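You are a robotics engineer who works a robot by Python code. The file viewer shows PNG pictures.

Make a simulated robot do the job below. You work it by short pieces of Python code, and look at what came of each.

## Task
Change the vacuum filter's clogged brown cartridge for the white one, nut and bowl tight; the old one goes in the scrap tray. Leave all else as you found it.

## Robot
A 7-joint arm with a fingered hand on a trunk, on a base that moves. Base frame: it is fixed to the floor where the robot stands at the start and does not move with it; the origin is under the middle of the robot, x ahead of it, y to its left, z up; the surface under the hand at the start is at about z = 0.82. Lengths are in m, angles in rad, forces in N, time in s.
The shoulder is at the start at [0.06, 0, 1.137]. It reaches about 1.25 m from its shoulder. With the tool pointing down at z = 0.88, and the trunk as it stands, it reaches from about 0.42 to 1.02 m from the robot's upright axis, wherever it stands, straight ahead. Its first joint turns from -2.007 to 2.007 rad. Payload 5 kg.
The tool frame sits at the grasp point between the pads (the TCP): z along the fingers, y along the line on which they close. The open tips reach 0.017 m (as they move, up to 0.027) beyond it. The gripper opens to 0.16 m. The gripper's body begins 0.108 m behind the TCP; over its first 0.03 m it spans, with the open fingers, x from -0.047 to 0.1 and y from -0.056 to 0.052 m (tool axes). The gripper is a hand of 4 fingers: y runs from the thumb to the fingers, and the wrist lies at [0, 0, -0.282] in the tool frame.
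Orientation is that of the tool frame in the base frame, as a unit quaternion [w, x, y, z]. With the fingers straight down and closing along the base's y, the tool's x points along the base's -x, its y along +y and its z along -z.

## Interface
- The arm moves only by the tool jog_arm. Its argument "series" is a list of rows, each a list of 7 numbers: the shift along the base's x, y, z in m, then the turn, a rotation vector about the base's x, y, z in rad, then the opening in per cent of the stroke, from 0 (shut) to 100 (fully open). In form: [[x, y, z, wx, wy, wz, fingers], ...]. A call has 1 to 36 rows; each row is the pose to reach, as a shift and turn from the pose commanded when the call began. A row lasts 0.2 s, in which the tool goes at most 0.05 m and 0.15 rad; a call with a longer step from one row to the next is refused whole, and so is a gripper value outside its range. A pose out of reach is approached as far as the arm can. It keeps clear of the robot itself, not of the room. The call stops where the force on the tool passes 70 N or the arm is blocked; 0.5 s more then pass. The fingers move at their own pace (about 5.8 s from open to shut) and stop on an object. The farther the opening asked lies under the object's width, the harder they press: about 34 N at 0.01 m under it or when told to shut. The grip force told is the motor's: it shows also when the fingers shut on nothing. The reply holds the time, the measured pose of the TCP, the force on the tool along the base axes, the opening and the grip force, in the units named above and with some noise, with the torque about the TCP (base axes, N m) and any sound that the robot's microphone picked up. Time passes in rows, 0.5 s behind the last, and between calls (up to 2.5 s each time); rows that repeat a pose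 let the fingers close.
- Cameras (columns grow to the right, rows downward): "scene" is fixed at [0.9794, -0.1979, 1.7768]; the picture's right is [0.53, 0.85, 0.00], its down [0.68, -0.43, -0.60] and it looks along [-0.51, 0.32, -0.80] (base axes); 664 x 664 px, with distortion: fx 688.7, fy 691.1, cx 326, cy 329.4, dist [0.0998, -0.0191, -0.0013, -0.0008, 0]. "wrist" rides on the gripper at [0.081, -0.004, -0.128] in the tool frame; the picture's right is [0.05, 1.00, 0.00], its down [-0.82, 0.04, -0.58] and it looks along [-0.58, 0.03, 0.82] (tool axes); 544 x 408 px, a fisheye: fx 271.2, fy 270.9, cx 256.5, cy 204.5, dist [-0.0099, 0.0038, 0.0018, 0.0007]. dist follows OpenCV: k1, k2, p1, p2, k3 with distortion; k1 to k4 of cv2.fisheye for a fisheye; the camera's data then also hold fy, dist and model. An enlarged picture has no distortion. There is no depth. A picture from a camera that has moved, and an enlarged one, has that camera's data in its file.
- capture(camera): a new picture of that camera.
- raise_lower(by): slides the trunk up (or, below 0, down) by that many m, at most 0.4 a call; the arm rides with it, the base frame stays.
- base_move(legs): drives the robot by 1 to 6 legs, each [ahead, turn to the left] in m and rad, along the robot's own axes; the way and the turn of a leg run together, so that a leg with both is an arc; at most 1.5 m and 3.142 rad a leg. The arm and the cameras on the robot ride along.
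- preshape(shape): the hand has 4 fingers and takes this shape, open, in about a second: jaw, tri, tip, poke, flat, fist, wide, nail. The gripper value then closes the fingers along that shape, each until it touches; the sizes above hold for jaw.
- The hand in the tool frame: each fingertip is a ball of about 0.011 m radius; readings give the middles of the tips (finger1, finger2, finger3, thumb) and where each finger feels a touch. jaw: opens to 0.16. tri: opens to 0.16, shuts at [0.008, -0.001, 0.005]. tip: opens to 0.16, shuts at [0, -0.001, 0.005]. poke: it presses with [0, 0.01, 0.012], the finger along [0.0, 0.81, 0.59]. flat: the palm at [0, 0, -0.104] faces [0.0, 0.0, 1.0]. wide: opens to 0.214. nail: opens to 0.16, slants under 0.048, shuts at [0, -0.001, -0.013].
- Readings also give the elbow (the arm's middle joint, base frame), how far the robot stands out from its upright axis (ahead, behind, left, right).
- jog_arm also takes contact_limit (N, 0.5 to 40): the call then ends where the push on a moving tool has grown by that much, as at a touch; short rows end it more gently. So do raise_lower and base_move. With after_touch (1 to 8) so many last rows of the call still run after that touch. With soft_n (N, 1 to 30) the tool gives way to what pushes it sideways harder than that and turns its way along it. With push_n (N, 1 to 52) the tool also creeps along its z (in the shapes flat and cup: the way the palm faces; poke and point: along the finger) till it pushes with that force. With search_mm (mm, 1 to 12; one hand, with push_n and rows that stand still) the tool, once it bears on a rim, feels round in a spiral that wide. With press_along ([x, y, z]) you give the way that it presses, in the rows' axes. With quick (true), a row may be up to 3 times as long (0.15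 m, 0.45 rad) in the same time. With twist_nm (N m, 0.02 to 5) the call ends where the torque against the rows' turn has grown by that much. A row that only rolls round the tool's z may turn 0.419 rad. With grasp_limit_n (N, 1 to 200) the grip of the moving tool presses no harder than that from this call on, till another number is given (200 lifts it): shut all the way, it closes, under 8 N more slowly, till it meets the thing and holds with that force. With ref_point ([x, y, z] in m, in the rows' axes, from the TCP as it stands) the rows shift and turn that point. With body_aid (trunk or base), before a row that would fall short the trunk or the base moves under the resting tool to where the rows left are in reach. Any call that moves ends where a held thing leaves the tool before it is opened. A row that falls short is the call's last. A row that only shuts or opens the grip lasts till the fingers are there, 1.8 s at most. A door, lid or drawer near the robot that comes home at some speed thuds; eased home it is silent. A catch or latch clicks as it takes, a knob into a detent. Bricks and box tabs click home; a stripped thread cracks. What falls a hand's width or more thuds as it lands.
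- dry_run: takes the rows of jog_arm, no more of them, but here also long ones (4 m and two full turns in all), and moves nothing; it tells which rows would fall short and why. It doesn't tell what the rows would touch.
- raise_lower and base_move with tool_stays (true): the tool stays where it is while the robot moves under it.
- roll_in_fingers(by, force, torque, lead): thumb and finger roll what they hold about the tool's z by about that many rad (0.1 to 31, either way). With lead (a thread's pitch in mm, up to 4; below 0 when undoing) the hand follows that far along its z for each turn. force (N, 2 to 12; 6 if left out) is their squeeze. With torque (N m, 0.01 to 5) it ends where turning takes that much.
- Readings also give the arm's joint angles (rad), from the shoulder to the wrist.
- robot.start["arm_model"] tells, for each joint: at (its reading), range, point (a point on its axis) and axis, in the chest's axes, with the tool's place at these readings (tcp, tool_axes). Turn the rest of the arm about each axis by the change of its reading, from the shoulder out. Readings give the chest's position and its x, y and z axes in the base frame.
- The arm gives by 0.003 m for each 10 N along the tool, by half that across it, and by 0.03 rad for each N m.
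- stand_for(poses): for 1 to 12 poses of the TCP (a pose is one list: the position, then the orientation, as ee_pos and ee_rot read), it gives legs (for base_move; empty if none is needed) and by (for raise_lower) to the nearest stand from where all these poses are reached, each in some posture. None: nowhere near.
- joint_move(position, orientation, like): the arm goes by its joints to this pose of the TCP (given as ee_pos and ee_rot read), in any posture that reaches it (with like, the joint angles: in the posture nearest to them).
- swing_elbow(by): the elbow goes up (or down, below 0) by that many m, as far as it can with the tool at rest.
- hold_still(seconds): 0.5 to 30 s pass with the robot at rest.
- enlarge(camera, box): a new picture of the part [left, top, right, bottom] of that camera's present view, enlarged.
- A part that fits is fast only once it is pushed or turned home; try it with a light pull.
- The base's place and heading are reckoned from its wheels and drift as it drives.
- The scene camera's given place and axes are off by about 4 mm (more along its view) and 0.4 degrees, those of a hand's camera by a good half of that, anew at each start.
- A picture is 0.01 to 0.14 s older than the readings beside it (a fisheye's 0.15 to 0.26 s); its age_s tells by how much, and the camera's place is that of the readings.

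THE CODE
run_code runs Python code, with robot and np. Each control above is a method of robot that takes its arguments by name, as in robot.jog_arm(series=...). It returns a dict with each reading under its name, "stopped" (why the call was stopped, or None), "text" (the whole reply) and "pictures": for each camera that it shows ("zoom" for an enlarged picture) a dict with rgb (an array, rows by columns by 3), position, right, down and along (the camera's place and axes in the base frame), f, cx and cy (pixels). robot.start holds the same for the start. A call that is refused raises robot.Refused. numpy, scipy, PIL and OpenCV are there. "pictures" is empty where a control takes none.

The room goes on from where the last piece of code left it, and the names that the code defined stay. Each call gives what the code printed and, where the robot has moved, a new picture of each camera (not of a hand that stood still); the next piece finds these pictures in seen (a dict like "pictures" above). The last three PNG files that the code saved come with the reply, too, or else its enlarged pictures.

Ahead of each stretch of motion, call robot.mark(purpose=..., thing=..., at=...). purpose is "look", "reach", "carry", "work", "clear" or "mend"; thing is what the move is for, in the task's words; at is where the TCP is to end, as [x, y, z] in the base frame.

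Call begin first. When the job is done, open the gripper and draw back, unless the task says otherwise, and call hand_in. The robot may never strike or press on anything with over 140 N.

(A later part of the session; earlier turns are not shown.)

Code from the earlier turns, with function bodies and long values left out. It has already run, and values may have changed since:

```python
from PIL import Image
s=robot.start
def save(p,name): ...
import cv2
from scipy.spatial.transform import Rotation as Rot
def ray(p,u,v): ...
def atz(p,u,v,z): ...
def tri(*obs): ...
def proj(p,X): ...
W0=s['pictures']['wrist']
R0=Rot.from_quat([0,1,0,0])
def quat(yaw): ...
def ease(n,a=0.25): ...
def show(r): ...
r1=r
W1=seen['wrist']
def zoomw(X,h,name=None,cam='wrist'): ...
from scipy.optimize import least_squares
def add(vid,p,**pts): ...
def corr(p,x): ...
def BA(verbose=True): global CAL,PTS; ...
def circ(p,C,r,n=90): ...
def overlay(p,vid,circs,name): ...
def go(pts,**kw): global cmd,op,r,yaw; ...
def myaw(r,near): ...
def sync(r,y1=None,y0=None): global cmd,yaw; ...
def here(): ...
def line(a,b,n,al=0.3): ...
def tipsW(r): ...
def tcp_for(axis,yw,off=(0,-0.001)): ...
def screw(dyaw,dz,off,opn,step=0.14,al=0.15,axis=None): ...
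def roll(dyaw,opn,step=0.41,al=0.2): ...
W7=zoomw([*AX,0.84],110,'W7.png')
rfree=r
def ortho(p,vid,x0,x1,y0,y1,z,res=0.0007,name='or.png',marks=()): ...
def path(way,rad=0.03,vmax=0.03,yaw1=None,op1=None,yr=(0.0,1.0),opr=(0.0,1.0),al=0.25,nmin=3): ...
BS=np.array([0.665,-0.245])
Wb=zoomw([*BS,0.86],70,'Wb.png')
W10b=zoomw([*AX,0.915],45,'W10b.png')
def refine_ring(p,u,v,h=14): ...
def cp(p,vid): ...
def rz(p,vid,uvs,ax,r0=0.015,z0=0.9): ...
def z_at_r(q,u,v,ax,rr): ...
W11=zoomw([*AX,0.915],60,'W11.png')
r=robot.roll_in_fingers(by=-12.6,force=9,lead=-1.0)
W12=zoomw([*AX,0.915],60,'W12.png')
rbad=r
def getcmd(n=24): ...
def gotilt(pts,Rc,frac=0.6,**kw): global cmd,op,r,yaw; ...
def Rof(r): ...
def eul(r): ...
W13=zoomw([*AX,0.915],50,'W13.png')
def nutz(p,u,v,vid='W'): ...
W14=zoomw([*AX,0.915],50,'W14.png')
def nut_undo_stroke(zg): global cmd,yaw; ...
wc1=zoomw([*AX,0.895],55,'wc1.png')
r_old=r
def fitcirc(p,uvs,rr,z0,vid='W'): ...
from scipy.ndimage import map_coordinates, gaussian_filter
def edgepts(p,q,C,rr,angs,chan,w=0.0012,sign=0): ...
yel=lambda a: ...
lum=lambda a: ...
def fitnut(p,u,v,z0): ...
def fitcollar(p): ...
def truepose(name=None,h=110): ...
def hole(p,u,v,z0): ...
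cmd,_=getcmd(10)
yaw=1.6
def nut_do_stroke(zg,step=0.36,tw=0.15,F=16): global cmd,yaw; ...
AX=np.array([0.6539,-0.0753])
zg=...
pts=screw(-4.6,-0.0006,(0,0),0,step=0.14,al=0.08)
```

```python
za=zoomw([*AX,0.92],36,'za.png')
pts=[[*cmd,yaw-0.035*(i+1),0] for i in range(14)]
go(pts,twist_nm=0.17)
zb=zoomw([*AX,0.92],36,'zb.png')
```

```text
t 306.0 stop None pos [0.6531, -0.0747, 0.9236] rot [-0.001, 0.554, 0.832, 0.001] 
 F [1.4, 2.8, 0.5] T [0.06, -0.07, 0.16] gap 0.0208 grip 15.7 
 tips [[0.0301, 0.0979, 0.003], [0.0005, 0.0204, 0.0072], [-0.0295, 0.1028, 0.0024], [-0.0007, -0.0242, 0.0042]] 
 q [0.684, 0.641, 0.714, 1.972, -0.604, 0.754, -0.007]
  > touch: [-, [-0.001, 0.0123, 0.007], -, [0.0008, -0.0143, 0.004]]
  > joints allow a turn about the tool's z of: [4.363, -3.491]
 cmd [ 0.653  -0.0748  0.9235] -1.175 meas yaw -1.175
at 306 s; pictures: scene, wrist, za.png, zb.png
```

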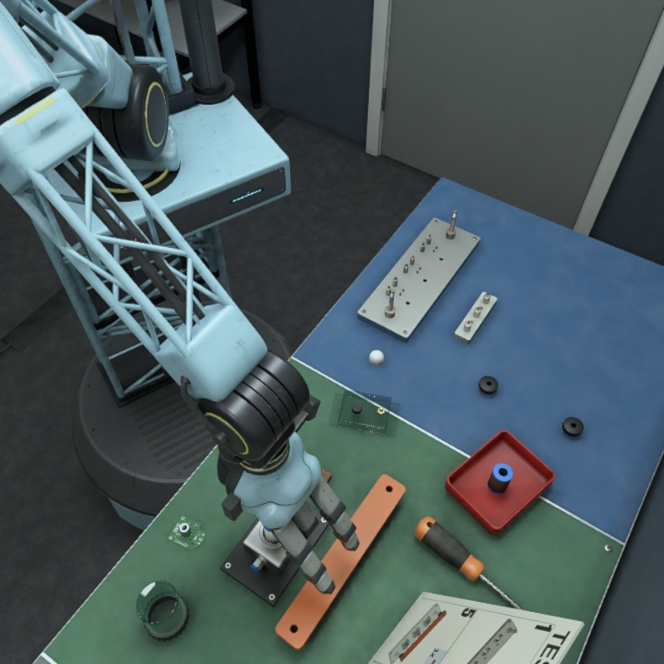

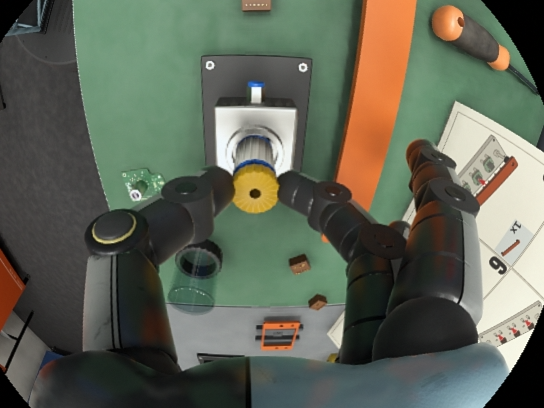

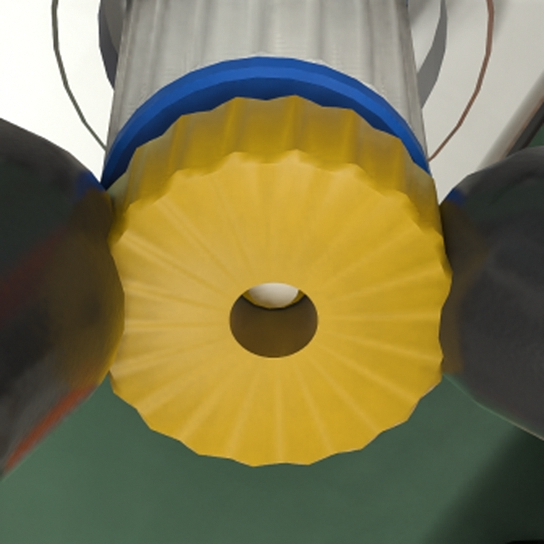

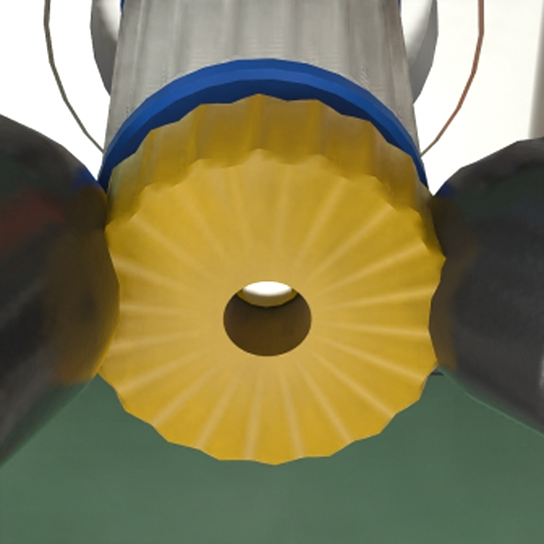

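```python
def knurl(p,u,v,z0=0.924,vid='W',N=20):
    q=cp(p,vid); C=atz(q,u,v,z0); far=np.arctan2(*(C-q['position'])[1::-1])
    a=far+np.linspace(-0.94,0.94,240); O=edgepts(p,q,C,0.014,a,yel,0.0014,-1)
    rr=np.array([np.linalg.norm(atz(q,*e_,z0)[:2]-C[:2]) for e_ in O]); d=a-far
    A=np.stack([np.ones_like(a),d,d*d,np.cos(N*a),np.sin(N*a)],1); x=np.linalg.lstsq(A,rr,rcond=None)[0]
    return round(float(np.arctan2(x[4],x[3])/N),3), round(float(np.hypot(x[3],x[4])),5)
for N in (20,): print(N,'orig',knurl(W10b,284,332.5,N=N),knurl(W11,270,329,N=N),'after roll',knurl(W13,270,332,N=N),'za',knurl(za,273.5,319.5,N=N),'zb',knurl(zb,267.5,318.5,N=N))
pts=[[*cmd,yaw,0]]+[[*cmd,yaw-0.035*(i+1),0] for i in range(7)]+[[*cmd,yaw-0.245,0]]*2
go(pts,twist_nm=0.25,grasp_limit_n=30)
zc=zoomw([*AX,0.92],36,'zc.png')
```

```text
20 orig (0.12, 0.00024) (0.117, 0.00021) after roll (0.12, 0.00023) za (-0.135, 0.0002) zb (-0.143, 0.00018)
t 307.4 stop stopped in row 5: the torque grew by the amount asked; the commanded pose is now the measured one pos [0.6536, -0.0754, 0.9231] rot [-0.001, 0.587, 0.81, 0.004] 
 F [-1.3, -0.4, 0.3] T [0.06, -0.07, 0.41] gap 0.0208 grip 29.7 
 tips [[0.0304, 0.0948, 0.0048], [-0.0003, 0.0203, 0.0058], [-0.0302, 0.1084, -0.0008], [0.0, -0.023, 0.0035]] 
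 q [0.674, 0.632, 0.693, 1.976, -0.581, 0.738, 0.052]
  > touch: [-, [-0.0003, 0.0124, 0.0063], -, [0.001, -0.0141, 0.0043]]
  > joints allow a turn about the tool's z of: [4.363, -3.491]
  > stopped in row 5: the torque grew by the amount asked; the commanded pose is now the measured one
 cmd [ 0.6536 -0.0754  0.9231] -1.254 meas yaw -1.254
at 307 s; pictures: scene, wrist, zc.png
```

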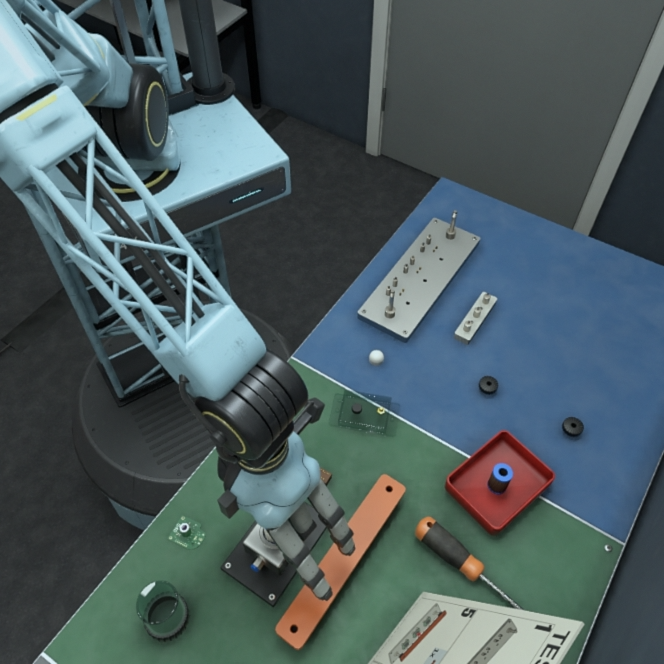

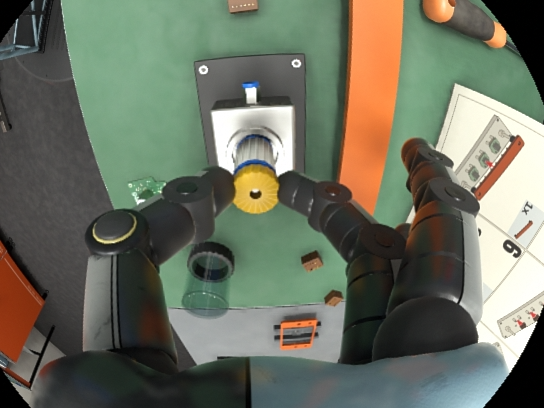

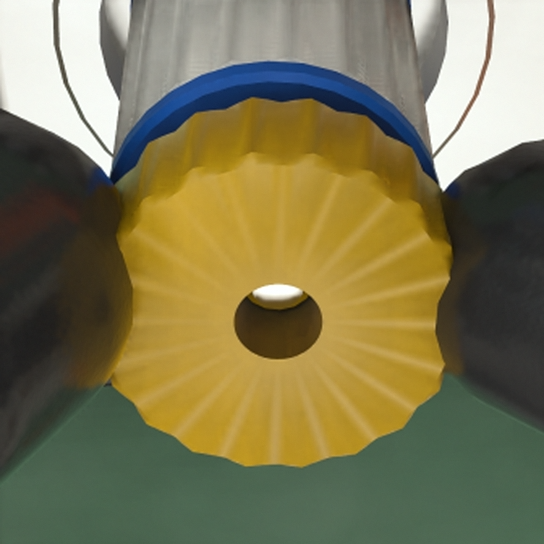

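```python
print('zc',knurl(zc,278.5,321.5))
def studdepth(p,u,v,z0=0.924):
    q=cp(p,'W'); C=hole(p,u,v,z0); far=np.arctan2(*(C-q['position'])[1::-1])
    zs=np.linspace(0.0025,0.009,131); P=np.stack([C[0]+0.003*np.cos(far)+0*zs,C[1]+0.003*np.sin(far)+0*zs,z0-zs],1); uv=proj(q,P)
    g_=map_coordinates(gaussian_filter(p['rgb'].astype(float).mean(2),0.6),[uv[:,1],uv[:,0]],order=3)
    return zs,g_
import PIL.ImageDraw as D
tiles=[]
for nm,p,u,v in [('W14',W14,272.5,332),('W13',W13,270,332),('za',za,273.5,319.5),('zc',zc,278.5,321.5)]:
    zs,g_=studdepth(p,u,v); d=np.gradient(np.log(g_)); 
    from scipy.signal import find_peaks
    pk=find_peaks(d,height=0.008)[0]; print(nm,zs[pk]*1000,d[pk].round(3))
    q=cp(p,'W'); C=hole(p,u,v,0.924); far=np.arctan2(*(C-q['position'])[1::-1]); e1=np.array([np.cos(far),np.sin(far),0]); e2=np.array([-e1[1],e1[0],0])
    a,b=np.meshgrid(np.linspace(-0.024,0.006,600),np.linspace(-0.005,0.005,200),indexing='ij')
    uv=proj(q,C+a.reshape(-1,1)*e1+b.reshape(-1,1)*e2).reshape(600,200,2).astype(np.float32); tiles.append(cv2.remap(p['rgb'],uv[...,0],uv[...,1],cv2.INTER_CUBIC))
Image.fromarray(np.hstack(tiles)).save('cmp.png')
sbw=zoomw([*BS,0.86],56,'sbw.png','scene'); wbw=zoomw([*BS,0.855],50,'wbw.png')
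```

```text
zc (-0.136, 0.00019)
W14 [6.9  7.75 8.45] [0.176 0.011 0.019]
W13 [6.85] [0.13]
za [6.6  7.25 7.9  8.25 8.65] [0.183 0.028 0.017 0.011 0.008]
zc [6.9 8.3] [0.157 0.092]
at 307 s; pictures: cmp.png, sbw.png, wbw.png
```

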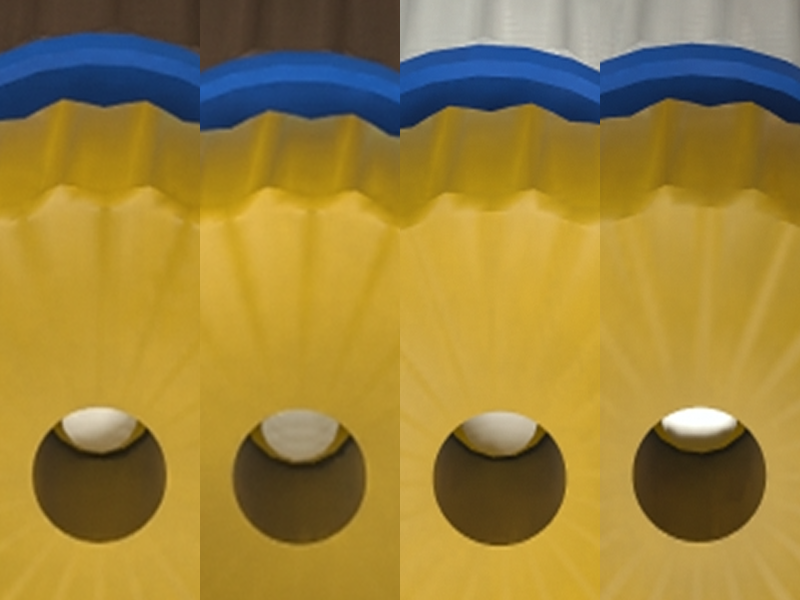

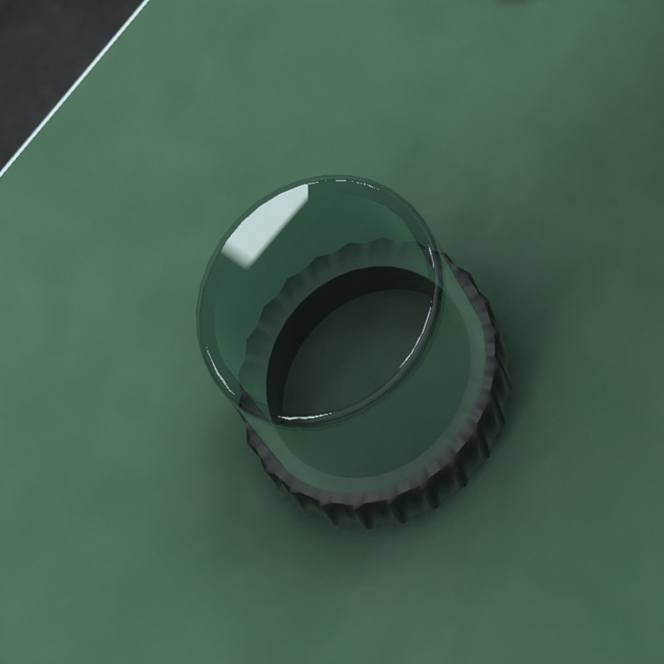

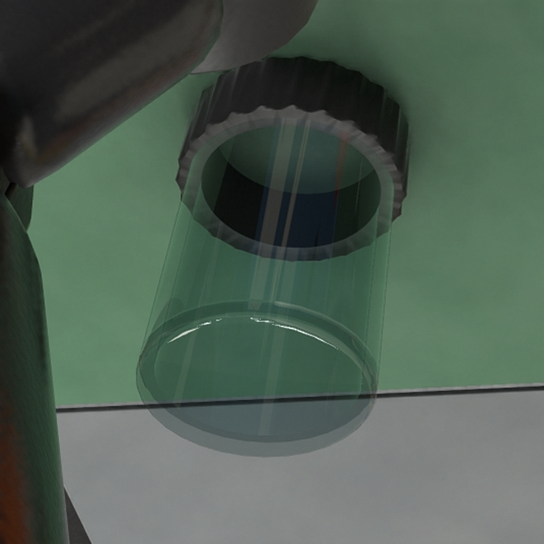

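```python
print(fitcirc(Wb,[(187,345),(405,343),(296,451),(296,240)],0.025,0.892))
print(tri((cp(wbw,'W'),257,384),(cp(sbw,'S'),319,300),(cp(Wb,'W'),296,348)))
pc,_=getcmd(12); cmd=pc; Rn=Rof(r); print(eul(r))
robot.mark(purpose='clear',thing='nut',at=[0.655,-0.085,0.97])
go([[*cmd,yaw,27]],grasp_limit_n=200)
zd=zoomw([*AX,0.91],55,'zd.png')
gotilt(path([[*cmd[:2],0.955],[0.655,-0.085,0.972]],rad=0.012,op1=45,vmax=0.014,yaw1=yaw+0.25,yr=(0.4,1.0)),Rof(r))
robot.mark(purpose='reach',thing='bowl',at=[0.671,-0.247,0.868])
r=robot.preshape(shape='jaw'); op=100.
t1=tcp_for(BS,1.3,(0.0003,0.003))
pts=path([[*t1,0.975],[*t1,0.925]],rad=0.04,yaw1=1.3,op1=48); print(len(pts))
go(pts); print(eul(r))
wB=zoomw([*BS,0.865],70,'wB.png')
sF=zoomw([*AX,0.89],56,'sF.png','scene')
```

```text
[ 0.6606 -0.2422  0.8936]
(array([ 0.6608, -0.2426,  0.8921]), [0.0004, 0.0006, 0.0005])
getcmd [ 0.6538 -0.075   0.9238] [-1.2641 -0.0034  0.0028] res 0.00029 0.00093
[-1.2542 -0.0031  0.0076]
t 309.1 stop None pos [0.6538, -0.0756, 0.923] rot [-0.001, 0.592, 0.806, 0.004] 
 F [-0.1, -0.2, 0.1] T [-0.01, 0.0, -0.02] gap 0.0453 grip 0.1 
 tips [[0.0297, 0.1191, -0.0101], [0.0005, 0.0335, 0.0058], [-0.0303, 0.1239, -0.014], [-0.0002, -0.0348, 0.0045]] 
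 q [0.67, 0.632, 0.689, 1.974, -0.579, 0.74, 0.063]
  > mean force: [-0.3, 0.07, 0.4]
  > joints allow a turn about the tool's z of: [4.363, -3.491]
 cmd [ 0.6538 -0.075   0.9238] -1.254 meas yaw -1.267
t 310.6 stop None pos [0.6568, -0.0857, 0.9726] rot [0.002, 0.479, 0.878, 0.001] 
 F [0.5, -0.3, -0.4] T [-0.04, 0.01, -0.02] gap 0.0702 grip 0.0 
 tips [[0.0299, 0.1246, -0.015], [-0.0004, 0.0458, 0.0059], [-0.0302, 0.1241, -0.0152], [-0.0009, -0.0467, 0.0039]] 
 q [0.761, 0.59, 0.796, 1.948, -0.565, 0.834, -0.229]
  > joints allow a turn about the tool's z of: [4.712, -3.316]
 cmd [ 0.655 -0.085  0.972] -1.0041999586936334 [-0.9989 -0.0045 -0.0002]
20
t 316.0 stop None pos [0.668, -0.2454, 0.9239] rot [0.002, -0.607, 0.795, 0.003] 
 F [0.4, 0.0, 0.0] T [0.04, 0.0, 0.0] gap 0.0736 grip 0.1 
 tips [[0.0303, 0.047, 0.007], [-0.0005, 0.047, 0.0064], [-0.0302, 0.0475, 0.0058], [-0.0002, -0.0494, 0.004]] 
 q [1.169, 1.004, 1.18, 1.815, -1.049, 1.112, -2.47]
  > joints allow a turn about the tool's z of: [6.283, -0.698]
 cmd [ 0.668  -0.2455  0.925 ] 1.3 meas yaw 1.304
[1.3042 0.0005 0.0072]
at 316 s; pictures: scene, wrist, zd.png, wB.png, sF.png
```

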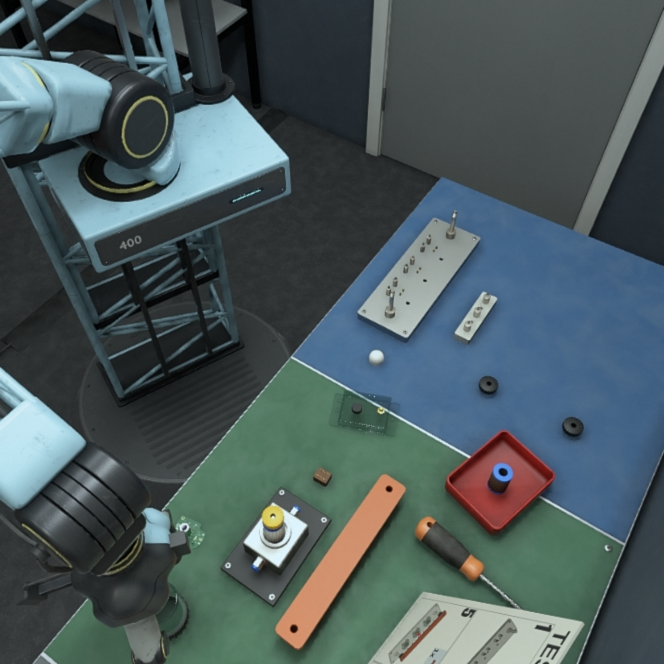

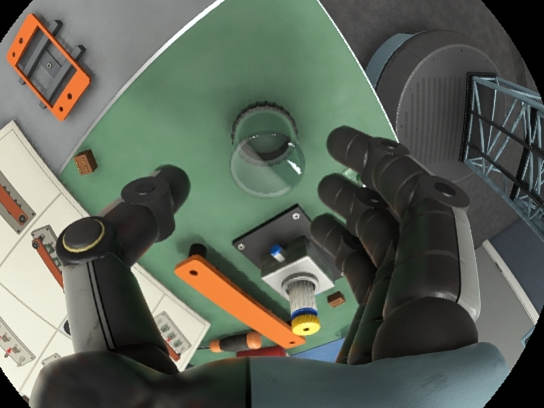

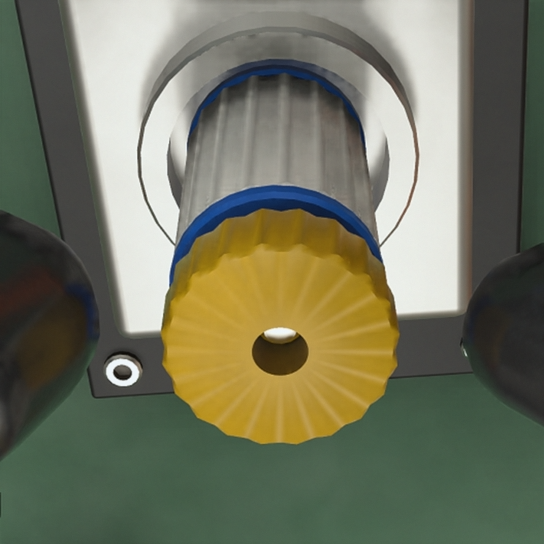

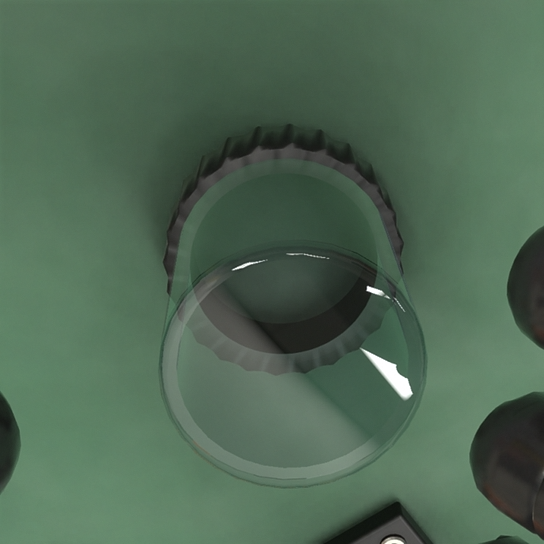

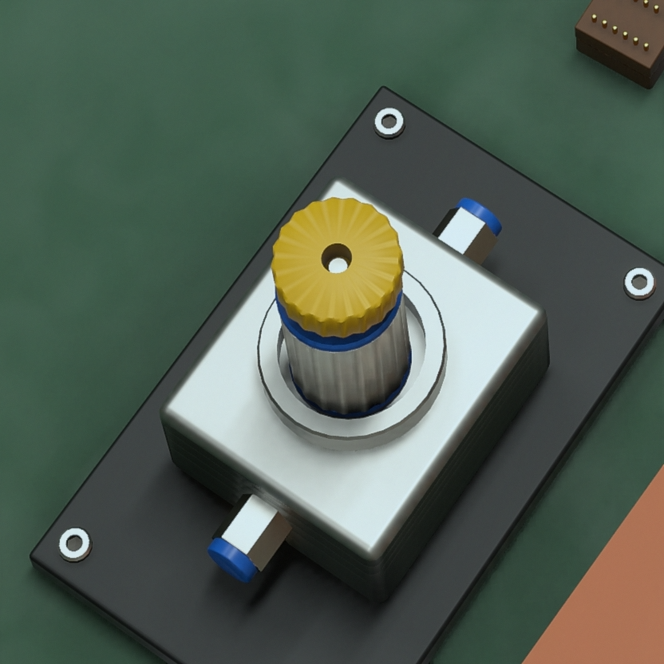

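```python
b1=fitcirc(wB,[(160,362),(427,360),(293,487),(293,243)],0.025,0.892); print(b1)
BS2=np.array([0.6608,-0.2425]); print(atz(cp(wB,'W'),293.5,369,0.8925))
g=[*tcp_for(BS2,1.3,(0,0.0005)),0.864,1.3]
robot.mark(purpose='reach',thing='bowl',at=[float(v) for v in g[:3]])
pts=path([[*g[:2],0.905],g[:3]],rad=0.012,op1=40,vmax=0.013)+[[*g,10]]*2
yaw=float(eul(r)[0]); 
gotilt(pts,Rof(r),grasp_limit_n=16)
wB1=zoomw([*BS2,0.86],85,'wB1.png')
sB1=zoomw([*BS2,0.86],56,'sB1.png','scene')
```

```text
[ 0.661  -0.2427  0.8958]
[ 0.6609 -0.2422  0.8925]
t 319.1 stop None pos [0.6628, -0.244, 0.8647] rot [-0.002, -0.607, 0.795, -0.004] 
 F [1.1, -0.3, 2.0] T [0.01, 0.05, 0.0] gap 0.0369 grip 16.6 
 tips [[0.0292, 0.0205, 0.0035], [0.0003, 0.0361, 0.0067], [-0.0293, 0.021, 0.004], [0.0005, -0.0298, 0.0029]] 
 q [1.136, 1.056, 1.103, 1.847, -1.14, 1.035, -2.409]
  > mean force: [0.63, -0.06, 1.82]
  > touch: [[0.022, 0.0156, 0.0035], [0.0, 0.0292, 0.0075], [-0.022, 0.0164, 0.0041], [0.0003, -0.0195, 0.0039]]
  > joints allow a turn about the tool's z of: [6.283, -0.698]
 cmd [ 0.6613 -0.2426  0.864 ] 1.3 [ 1.3042 -0.0017 -0.0088]
at 319 s; pictures: scene, wrist, wB1.png, sB1.png
```

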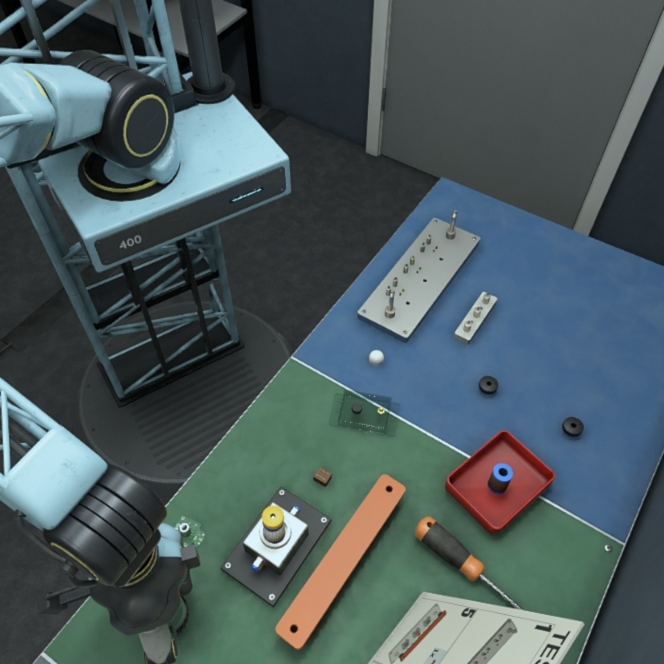

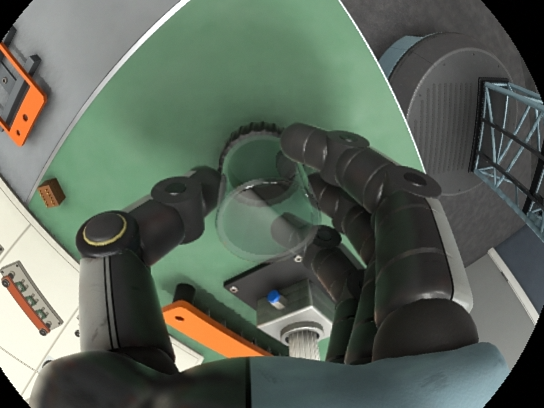

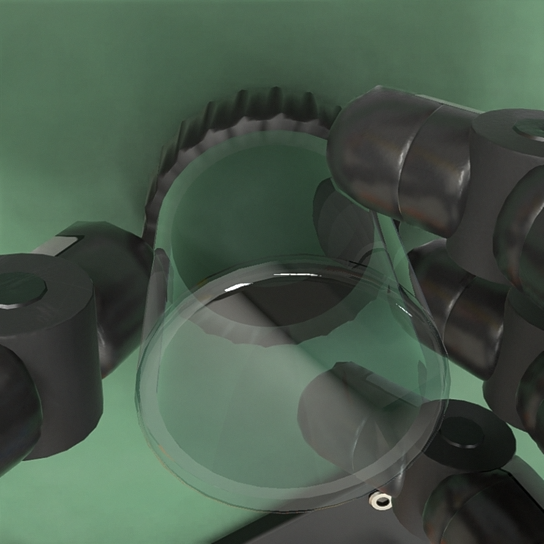

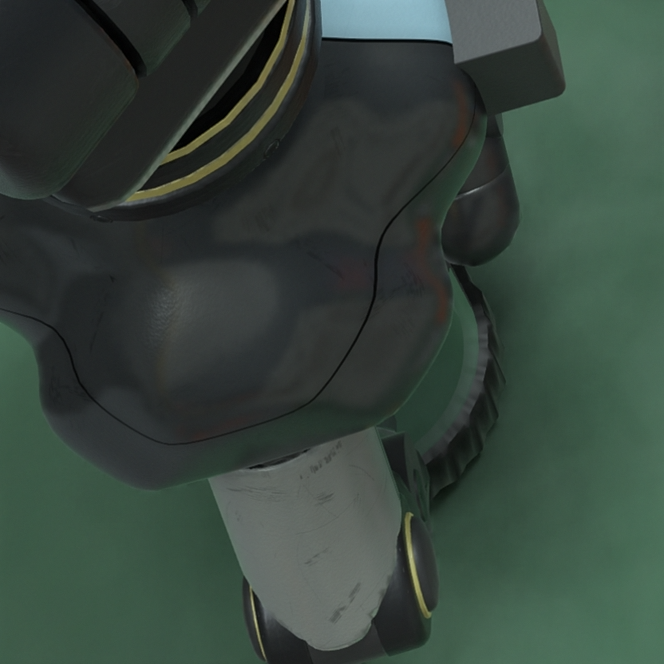

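```python
q=cp(wB,'W'); axb=np.array([0.6609,-0.2423])
print('top outer',rz(wB,'W',[(160,362),(427,360),(293,487)],axb,0.025,0.89))
print('ring inner top',rz(wB,'W',[(190,262),(378,262),(284,172),(286,353)],axb,0.021,0.84))
print('ring inner bottom far z',[ (z,np.linalg.norm(atz(q,284,323,z)[:2]-axb).round(4)) for z in (0.818,0.8205,0.823)])
print('ring outer top',rz(wB,'W',[(164,262),(404,255),(288,374),(288,146)],axb,0.028,0.84))
print('side view: ring inner top',rz(wbw,'W',[(202,185),(381,183),(293,248),(292,122)],axb,0.021,0.84))
from PIL import ImageOps
def big(p,name,s_=2,gam=0.6):
    a=(255*(p['rgb']/255.)**gam).astype(np.uint8); ImageOps.autocontrast(Image.fromarray(a),cutoff=0.5).resize((a.shape[1]*s_,a.shape[0]*s_),Image.BICUBIC).save(name)
big(wB1,'wB1b.png')
```

```text
top outer (array([0.0249, 0.8958]), np.float64(0.0002))
ring inner top (array([0.0219, 0.8414]), np.float64(0.00022))
ring inner bottom far z [(0.818, np.float64(0.0246)), (0.8205, np.float64(0.0235)), (0.823, np.float64(0.0223))]
ring outer top (array([0.0277, 0.8418]), np.float64(0.00041))
side view: ring inner top (array([0.0225, 0.8385]), np.float64(0.00047))
at 319 s; pictures: wB1b.png
```

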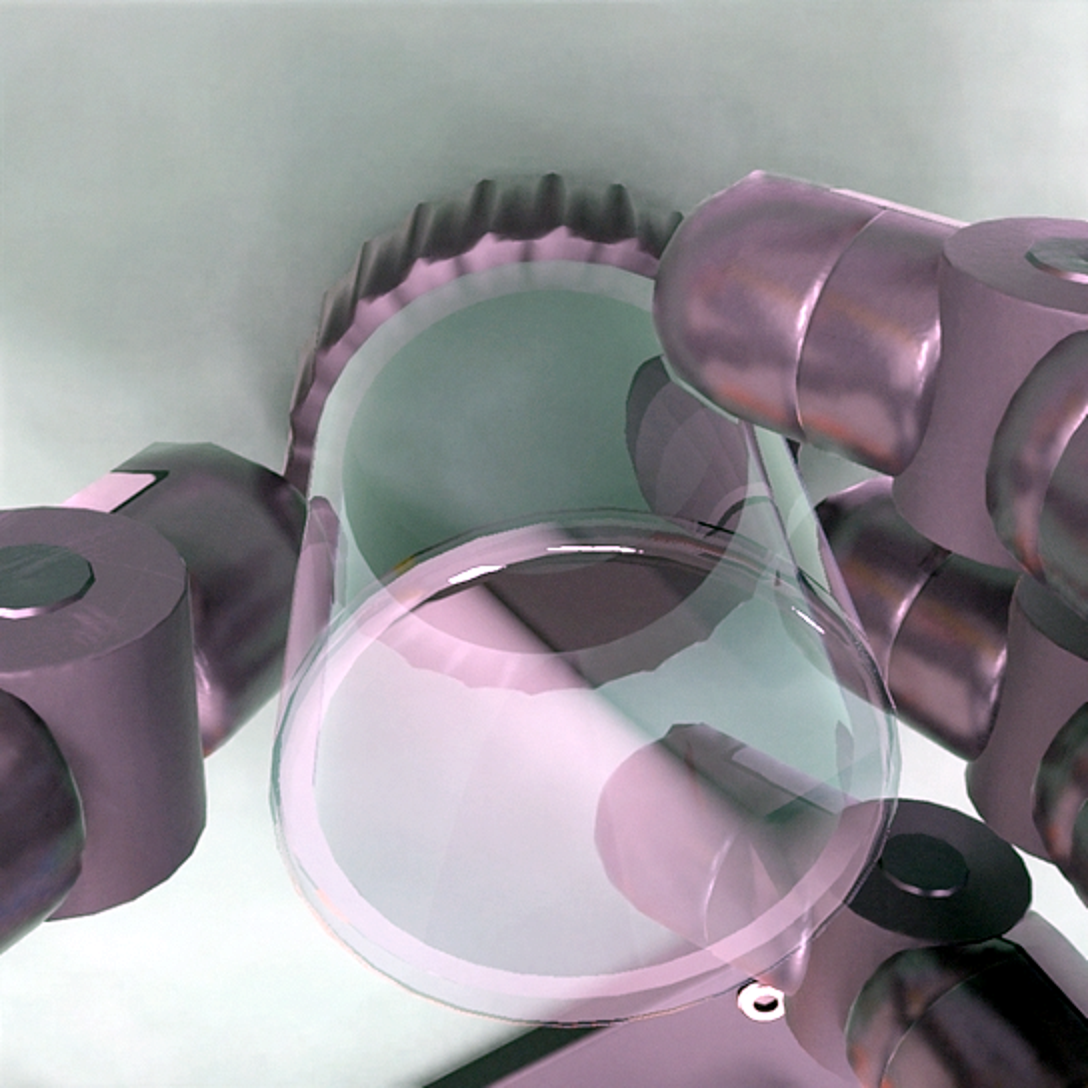

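```python
def fitxy(p,uvs,z,vid='W'):
    q=cp(p,vid); P=np.array([atz(q,u,v,z)[:2] for u,v in uvs])
    s_=least_squares(lambda x:np.linalg.norm(P-x[:2],axis=1)-x[2],[*P.mean(0),0.022],x_scale=0.001); return s_.x
h2=lambda L:[((u-0.5)/2,(v-0.5)/2) for u,v in L]
ringpts=h2([(343,475),(550,288),(550,654),(700,597),(400,606),(420,335)]); toppts=h2([(271,780),(901,750),(575,1026),(590,508)])
a0=fitxy(wB,[(190,262),(378,262),(284,172),(286,353)],0.8405); b0=fitxy(wB,[(160,362),(427,360),(293,487),(293,243)],0.8955)
a1=fitxy(wB1,ringpts,0.8405); b1=fitxy(wB1,toppts,0.8955)
print('standing',a0,b0,(b0-a0)[:2]/0.055); print('held',a1,b1,(b1-a1)[:2]/0.055)
print(wB1['position'][2]-0.128, wB['position'][2]-0.128)
Rm=Rof(r); print(Rm.inv().apply(np.r_[a1[:2],0.8405]-r['ee_pos']),Rm.inv().apply(np.r_[b1[:2],0.8955]-r['ee_pos']))
```

```text
standing [ 0.6612 -0.242   0.022 ] [ 0.661  -0.2425  0.0251] [-0.0023 -0.0099]
held [ 0.6597 -0.2417  0.0222] [ 0.6576 -0.2426  0.0255] [-0.0387 -0.0167]
0.8655 0.9252999999999999
[-0.0016  0.0037  0.0242] [ 0.0003  0.0053 -0.0308]
at 319 s; pictures: none, as the robot has not moved
```

```python
AX=np.array([0.6540,-0.0752])
t1=tcp_for(AX,1.6,(-0.001,0.0035))
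robot.mark(purpose='carry',thing='bowl',at=[float(t1[0]),float(t1[1]),0.912])
pts=path([[*cmd[:2],1.005],[*t1,1.008],[*t1,0.983]],rad=[0.05,0.022],yaw1=1.6,yr=(0.15,0.9),vmax=0.028)
go(pts); print(eul(r))
wB2=zoomw([*AX,0.972],85,'wB2.png'); big(wB2,'wB2b.png',gam=0.8)
```

```text
t 322.3 stop None pos [0.6558, -0.0767, 0.9832] rot [-0.002, 0.716, -0.698, 0.003] 
 F [-0.1, 0.0, -0.4] T [0.01, 0.01, 0.0] gap 0.0366 grip 16.4 
 tips [[0.0292, 0.0205, 0.0035], [0.0003, 0.0361, 0.0067], [-0.0302, 0.0203, 0.0045], [0.0005, -0.0298, 0.0029]] 
 q [1.028, 0.908, 1.306, 1.943, -0.998, 1.138, -2.471]
  > touch: [[0.0214, 0.0155, 0.0038], [-0.0002, 0.0291, 0.0069], [-0.0226, 0.0157, 0.0044], [-0.0005, -0.0201, 0.0036]]
  > joints allow a turn about the tool's z of: [6.283, -0.698]
 cmd [ 0.6575 -0.0761  0.983 ] 1.6 meas yaw 1.596
[ 1.5962 -0.0071 -0.0013]
at 322 s; pictures: scene, wrist, wB2.png, wB2b.png
```

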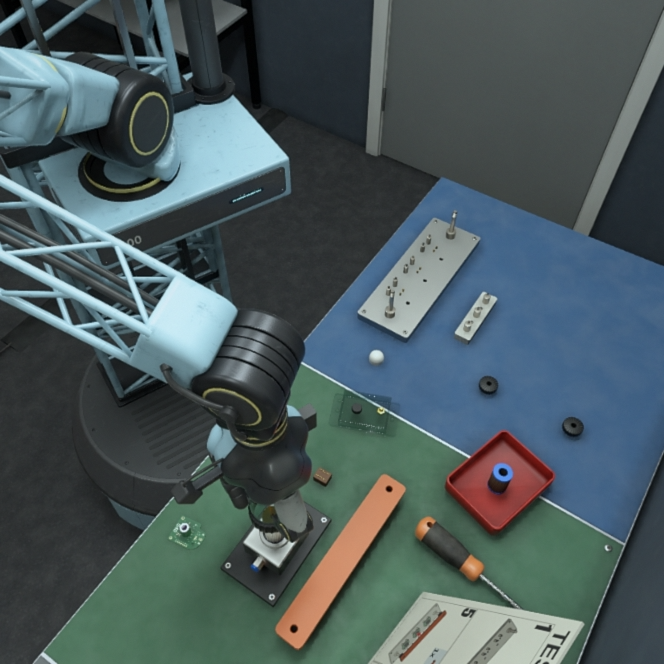

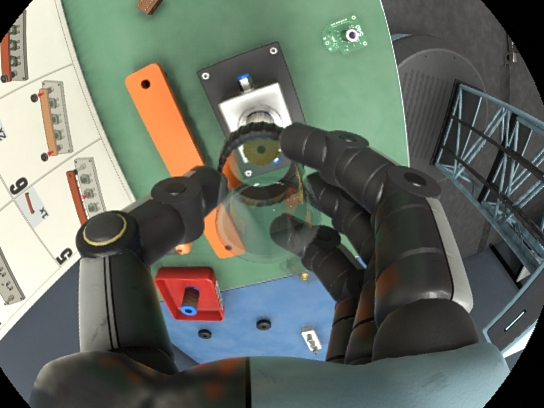

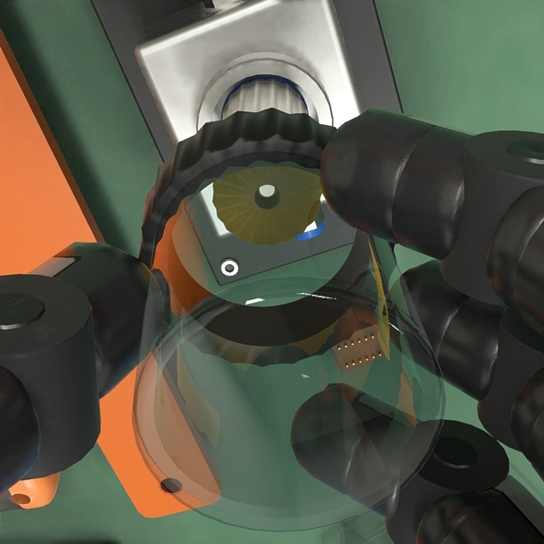

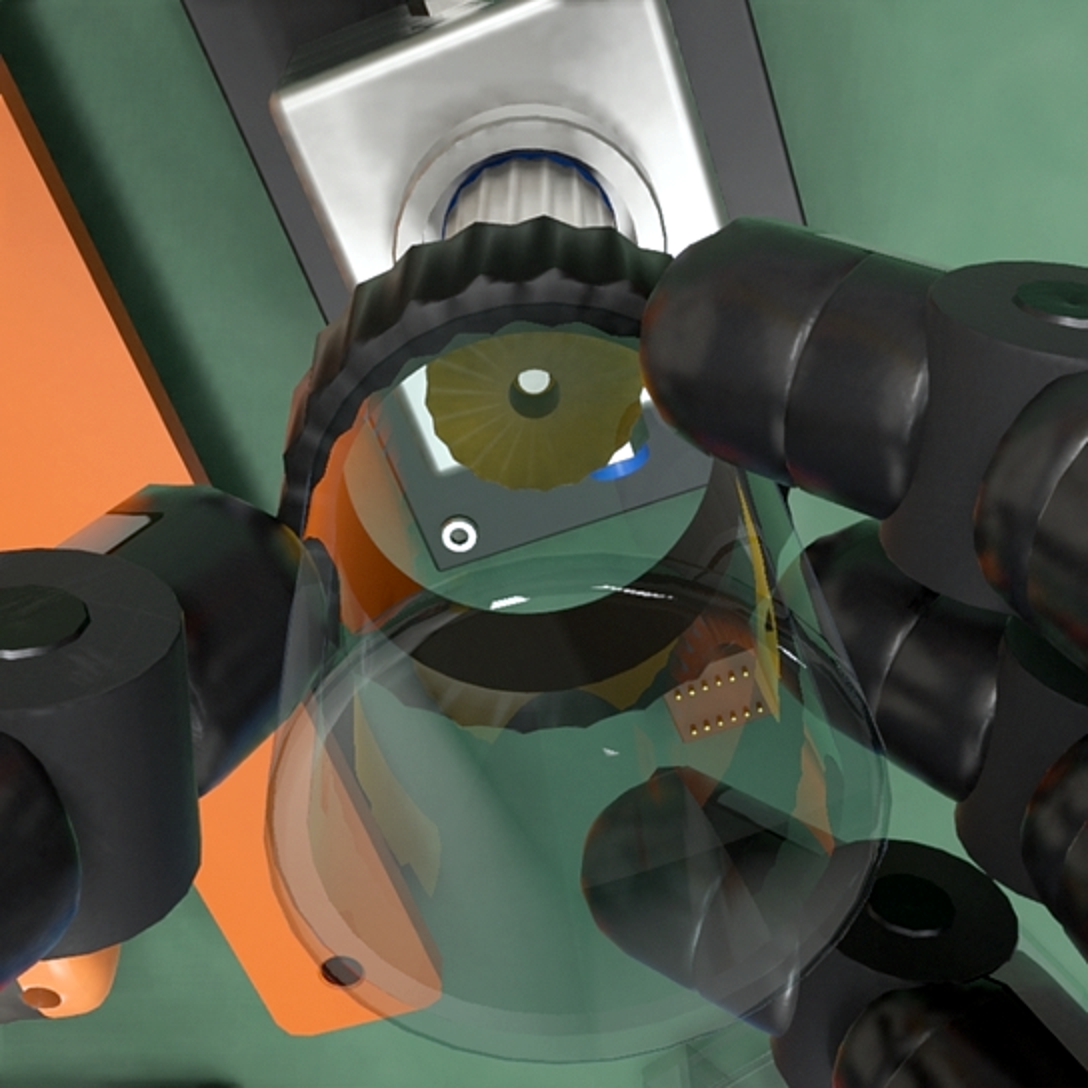

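```python
def fitbowl(p,sets,C0):
    q=cp(p,'W')
    def f(x):
        n=np.array([x[3],x[4],1.]); n/=np.linalg.norm(n); res=[]
        for h,rr,uvs in sets:
            c_=x[:3]+n*h
            for u,v in uvs:
                o,d=ray(q,u,v); P=o+d*((c_-o)@n)/(d@n); res.append(np.linalg.norm(P-c_)-rr)
        return res
    s_=least_squares(f,[*C0,0,0],x_scale=[.001]*3+[.02]*2); print('  res',np.round(np.array(s_.fun)*1000,1)); return s_.x
xs=fitbowl(wB,[(0,0.022,[(284,323)]),(0.0178,0.022,[(190,262),(378,262),(284,172),(286,353)]),(0.0722,0.025,[(160,362),(427,360),(293,487),(293,243)])],[0.661,-0.242,0.8236]); print('standing',xs)
xh=fitbowl(wB2,[(0,0.022,h2([(345,470),(400,565),(528,613),(640,575),(712,470)])),(0.0178,0.022,h2([(540,330),(530,692),(420,657),(650,655)])),(0.0722,0.025,h2([(264,820),(889,790),(565,1062),(570,552)]))],[*AX,0.942]); print('held',xh)
print('nut',atz(cp(wB2,'W'),266.7,196.5,0.924),'cam',wB2['position'])
# tool pose implied by the picture
Mw=np.stack([wB2['right'],wB2['down'],wB2['along']],1)
Ms=[];Ps=[]
for p_,r_ in [(W1,r1),(W7,rfree),(W12,rbad),(wc1,r_old),(wB2,r),(W0,s)]:
    Ms.append(Rof(r_).inv().as_matrix()@np.stack([p_['right'],p_['down'],p_['along']],1)); Ps.append(Rof(r_).inv().apply(p_['position']-np.array(r_['ee_pos'])))
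Mt=Rot.from_matrix(np.array(Ms)).mean(); print((Rot.from_matrix(np.array(Ms))*Mt.inv()).as_rotvec(),np.array(Ps))
def toolof(p):
    Rt=Rot.from_matrix(np.stack([p['right'],p['down'],p['along']],1))*Mt.inv(); return p['position']-Rt.apply([0.081,-0.004,-0.128]),Rt
pt,Rt=toolof(wB2); print(pt,(Rt*R0.inv()).as_euler('zyx'))
cb=Rt.inv().apply(xh[:3]-pt); nb=Rt.inv().apply([xh[3]-xs[3],xh[4]-xs[4],1]); print('in tool',cb,nb)
```

```text
res [-0.1 -0.1 -0.  -0.1 -0.1 -0.1 -0.1  0.2  0.2]
standing [ 0.6612 -0.242   0.8231 -0.0021 -0.0058]
  res [-0.1 -0.3  0.  -0.2 -0.2 -0.6  0.1 -0.3 -0.3 -0.2 -0.2  0.6  0.6]
held [ 0.6545 -0.0758  0.9425 -0.0417 -0.0151]
nut [ 0.6538 -0.0751  0.924 ] cam [ 0.6628 -0.1552  1.112 ]
[[ 0.0026  0.0007 -0.0004]
 [ 0.0001 -0.0006 -0.002 ]
 [-0.0026  0.0011 -0.0004]
 [ 0.0006  0.0015  0.001 ]
 [ 0.0005  0.0001 -0.0004]
 [-0.0012 -0.0027  0.0022]] [[ 0.0808 -0.0045 -0.1289]
 [ 0.0792 -0.0045 -0.1283]
 [ 0.0805 -0.0042 -0.1284]
 [ 0.0794 -0.0057 -0.1315]
 [ 0.0788 -0.0059 -0.1286]
 [ 0.083  -0.004  -0.1263]]
[ 0.6577 -0.0745  0.9838] [ 1.5966 -0.0076 -0.0014]
in tool [0.0012 0.0036 0.0413] [ 0.0099  0.0323 -1.0003]
at 322 s; pictures: none, as the robot has not moved
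```

```python
Rcmd=Rot.from_euler('zyx',[1.598,-0.0072,-0.0015])*R0
nW=Rcmd.apply(nb); nW/=np.linalg.norm(nW); tv=np.cross(nW,[0,0,1.]); print(tv)
Rnew=Rot.from_rotvec(tv)*Rcmd; cb=np.array([0.0007,0.0036,0.0413]); t1=AX-Rnew.apply(cb)[:2]; print(t1)
tg=np.array([*t1,0.921]); ks=ease(8,0.35)
rows=[[*map(float,(tg-cmd)*np.array([min(1,1.4*k)]*2+[k])),*map(float,tv*min(1,1.4*k)),10.] for k in ks]; rows.append(rows[-1])
r=robot.jog_arm(series=rows); show(r); cmd=tg; print(eul(r))
wB3=zoomw([*AX,0.905],85,'wB3.png'); big(wB3,'wB3b.png',gam=0.8)
sh=truepose()
```

```text
[-0.0093  0.0392  0.    ]
[ 0.6589 -0.074 ]
t 324.1 stop None pos [0.6588, -0.0737, 0.9208] rot [0.017, 0.716, -0.697, -0.007] 
 F [-0.5, 0.0, -0.5] T [0.01, -0.01, 0.01] gap 0.0363 grip 16.2 
 tips [[0.0292, 0.0205, 0.0035], [0.0003, 0.0361, 0.0067], [-0.0302, 0.0203, 0.0045], [0.0005, -0.0297, 0.0039]] 
 q [0.956, 0.976, 1.208, 1.941, -1.068, 1.108, -2.428]
  > touch: [[0.0218, 0.0159, 0.0044], [-0.0008, 0.0287, 0.0074], [-0.0217, 0.0153, 0.0044], [-0.001, -0.0197, 0.004]]
  > joints allow a turn about the tool's z of: [6.283, -0.698]
[ 1.5979  0.0338 -0.0146]
screws ['sB', 'sC', 'sD'] shift [-0.      0.001   0.0007] res [-0.7 -0.8 -0.8  1.3  2.  -0.6]
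at 324 s; pictures: scene, wrist, wB3.png, wB3b.png
```

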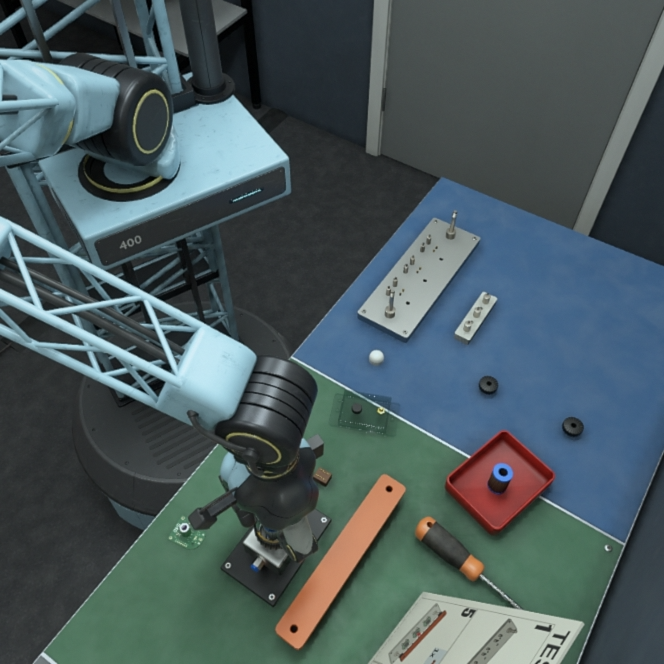

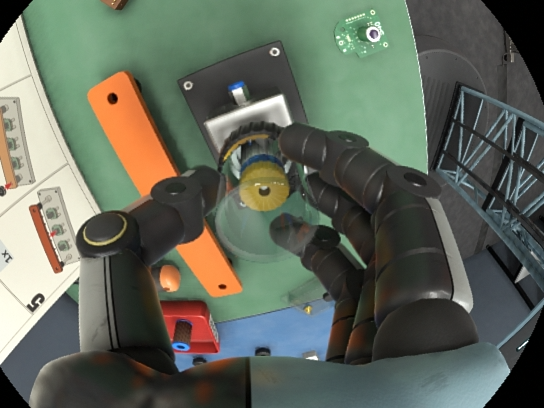

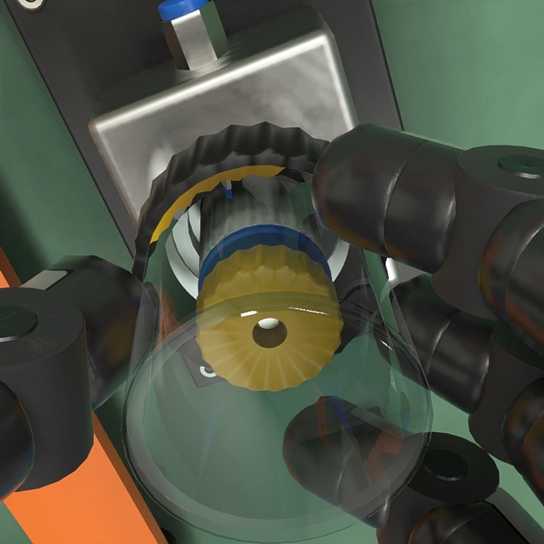

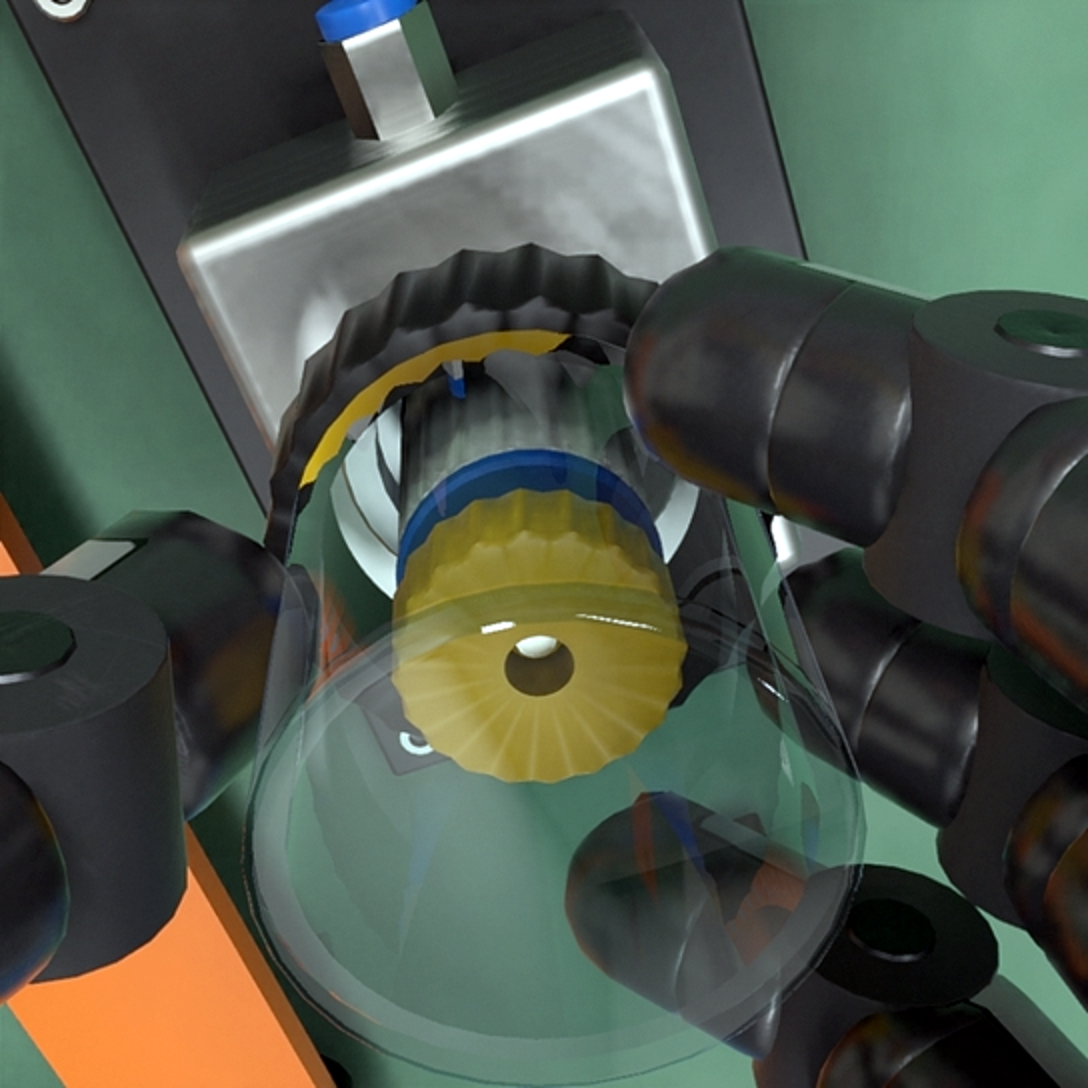

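```python
pt,Rt=toolof(wB3); bc=pt+Rt.apply(cb); nc=hole(wB3,269.5,332,0.924); print(pt,bc,Rt.apply(nb),nc)
dxy=np.clip(nc[:2]-bc[:2],-0.0012,0.0012)*0.8; print(dxy)
t1=cmd[:2]+dxy
pts=[[*t1,z,yaw,10] for z in np.linspace(0.920,0.906,11)]
go(pts,contact_limit=4); print(eul(r))
wB4=zoomw([*AX,0.895],85,'wB4.png')
sb=zoomw([0.65,-0.07,0.88],56,'sb.png','scene')
```

```text
[ 0.6595 -0.0739  0.9212] [ 0.6545 -0.0753  0.8801] [0.0018 0.0039 1.0008] [ 0.6548 -0.0768  0.924 ]
[ 0.0002 -0.001 ]
t 326.2 stop stopped in row 8: the force on the tool changed by as much as was asked; the commanded pose now lies on the row's line, as far along as the tool got pos [0.6592, -0.0756, 0.9122] rot [0.016, 0.716, -0.697, -0.006] 
 F [-0.7, 0.2, -0.4] T [0.01, -0.03, 0.03] gap 0.0362 grip 15.8 
 tips [[0.0292, 0.0205, 0.0035], [0.0003, 0.0361, 0.0067], [-0.0302, 0.0203, 0.0045], [0.0005, -0.0297, 0.0039]] 
 q [0.953, 0.983, 1.196, 1.941, -1.077, 1.098, -2.428]
  > touch: [[0.0222, 0.0154, 0.0051], [0.0004, 0.0299, 0.0074], [-0.0215, 0.0147, 0.0047], [0.0008, -0.02, 0.0039]]
  > joints allow a turn about the tool's z of: [6.283, -0.698]
  > stopped in row 8: the force on the tool changed by as much as was asked; the commanded pose now lies on the row's line, as far along as the tool got
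 cmd [ 0.6592 -0.0756  0.9122] 1.598 meas yaw 1.598
[ 1.5979  0.0309 -0.0146]
at 326 s; pictures: scene, wrist, wB4.png, sb.png
```

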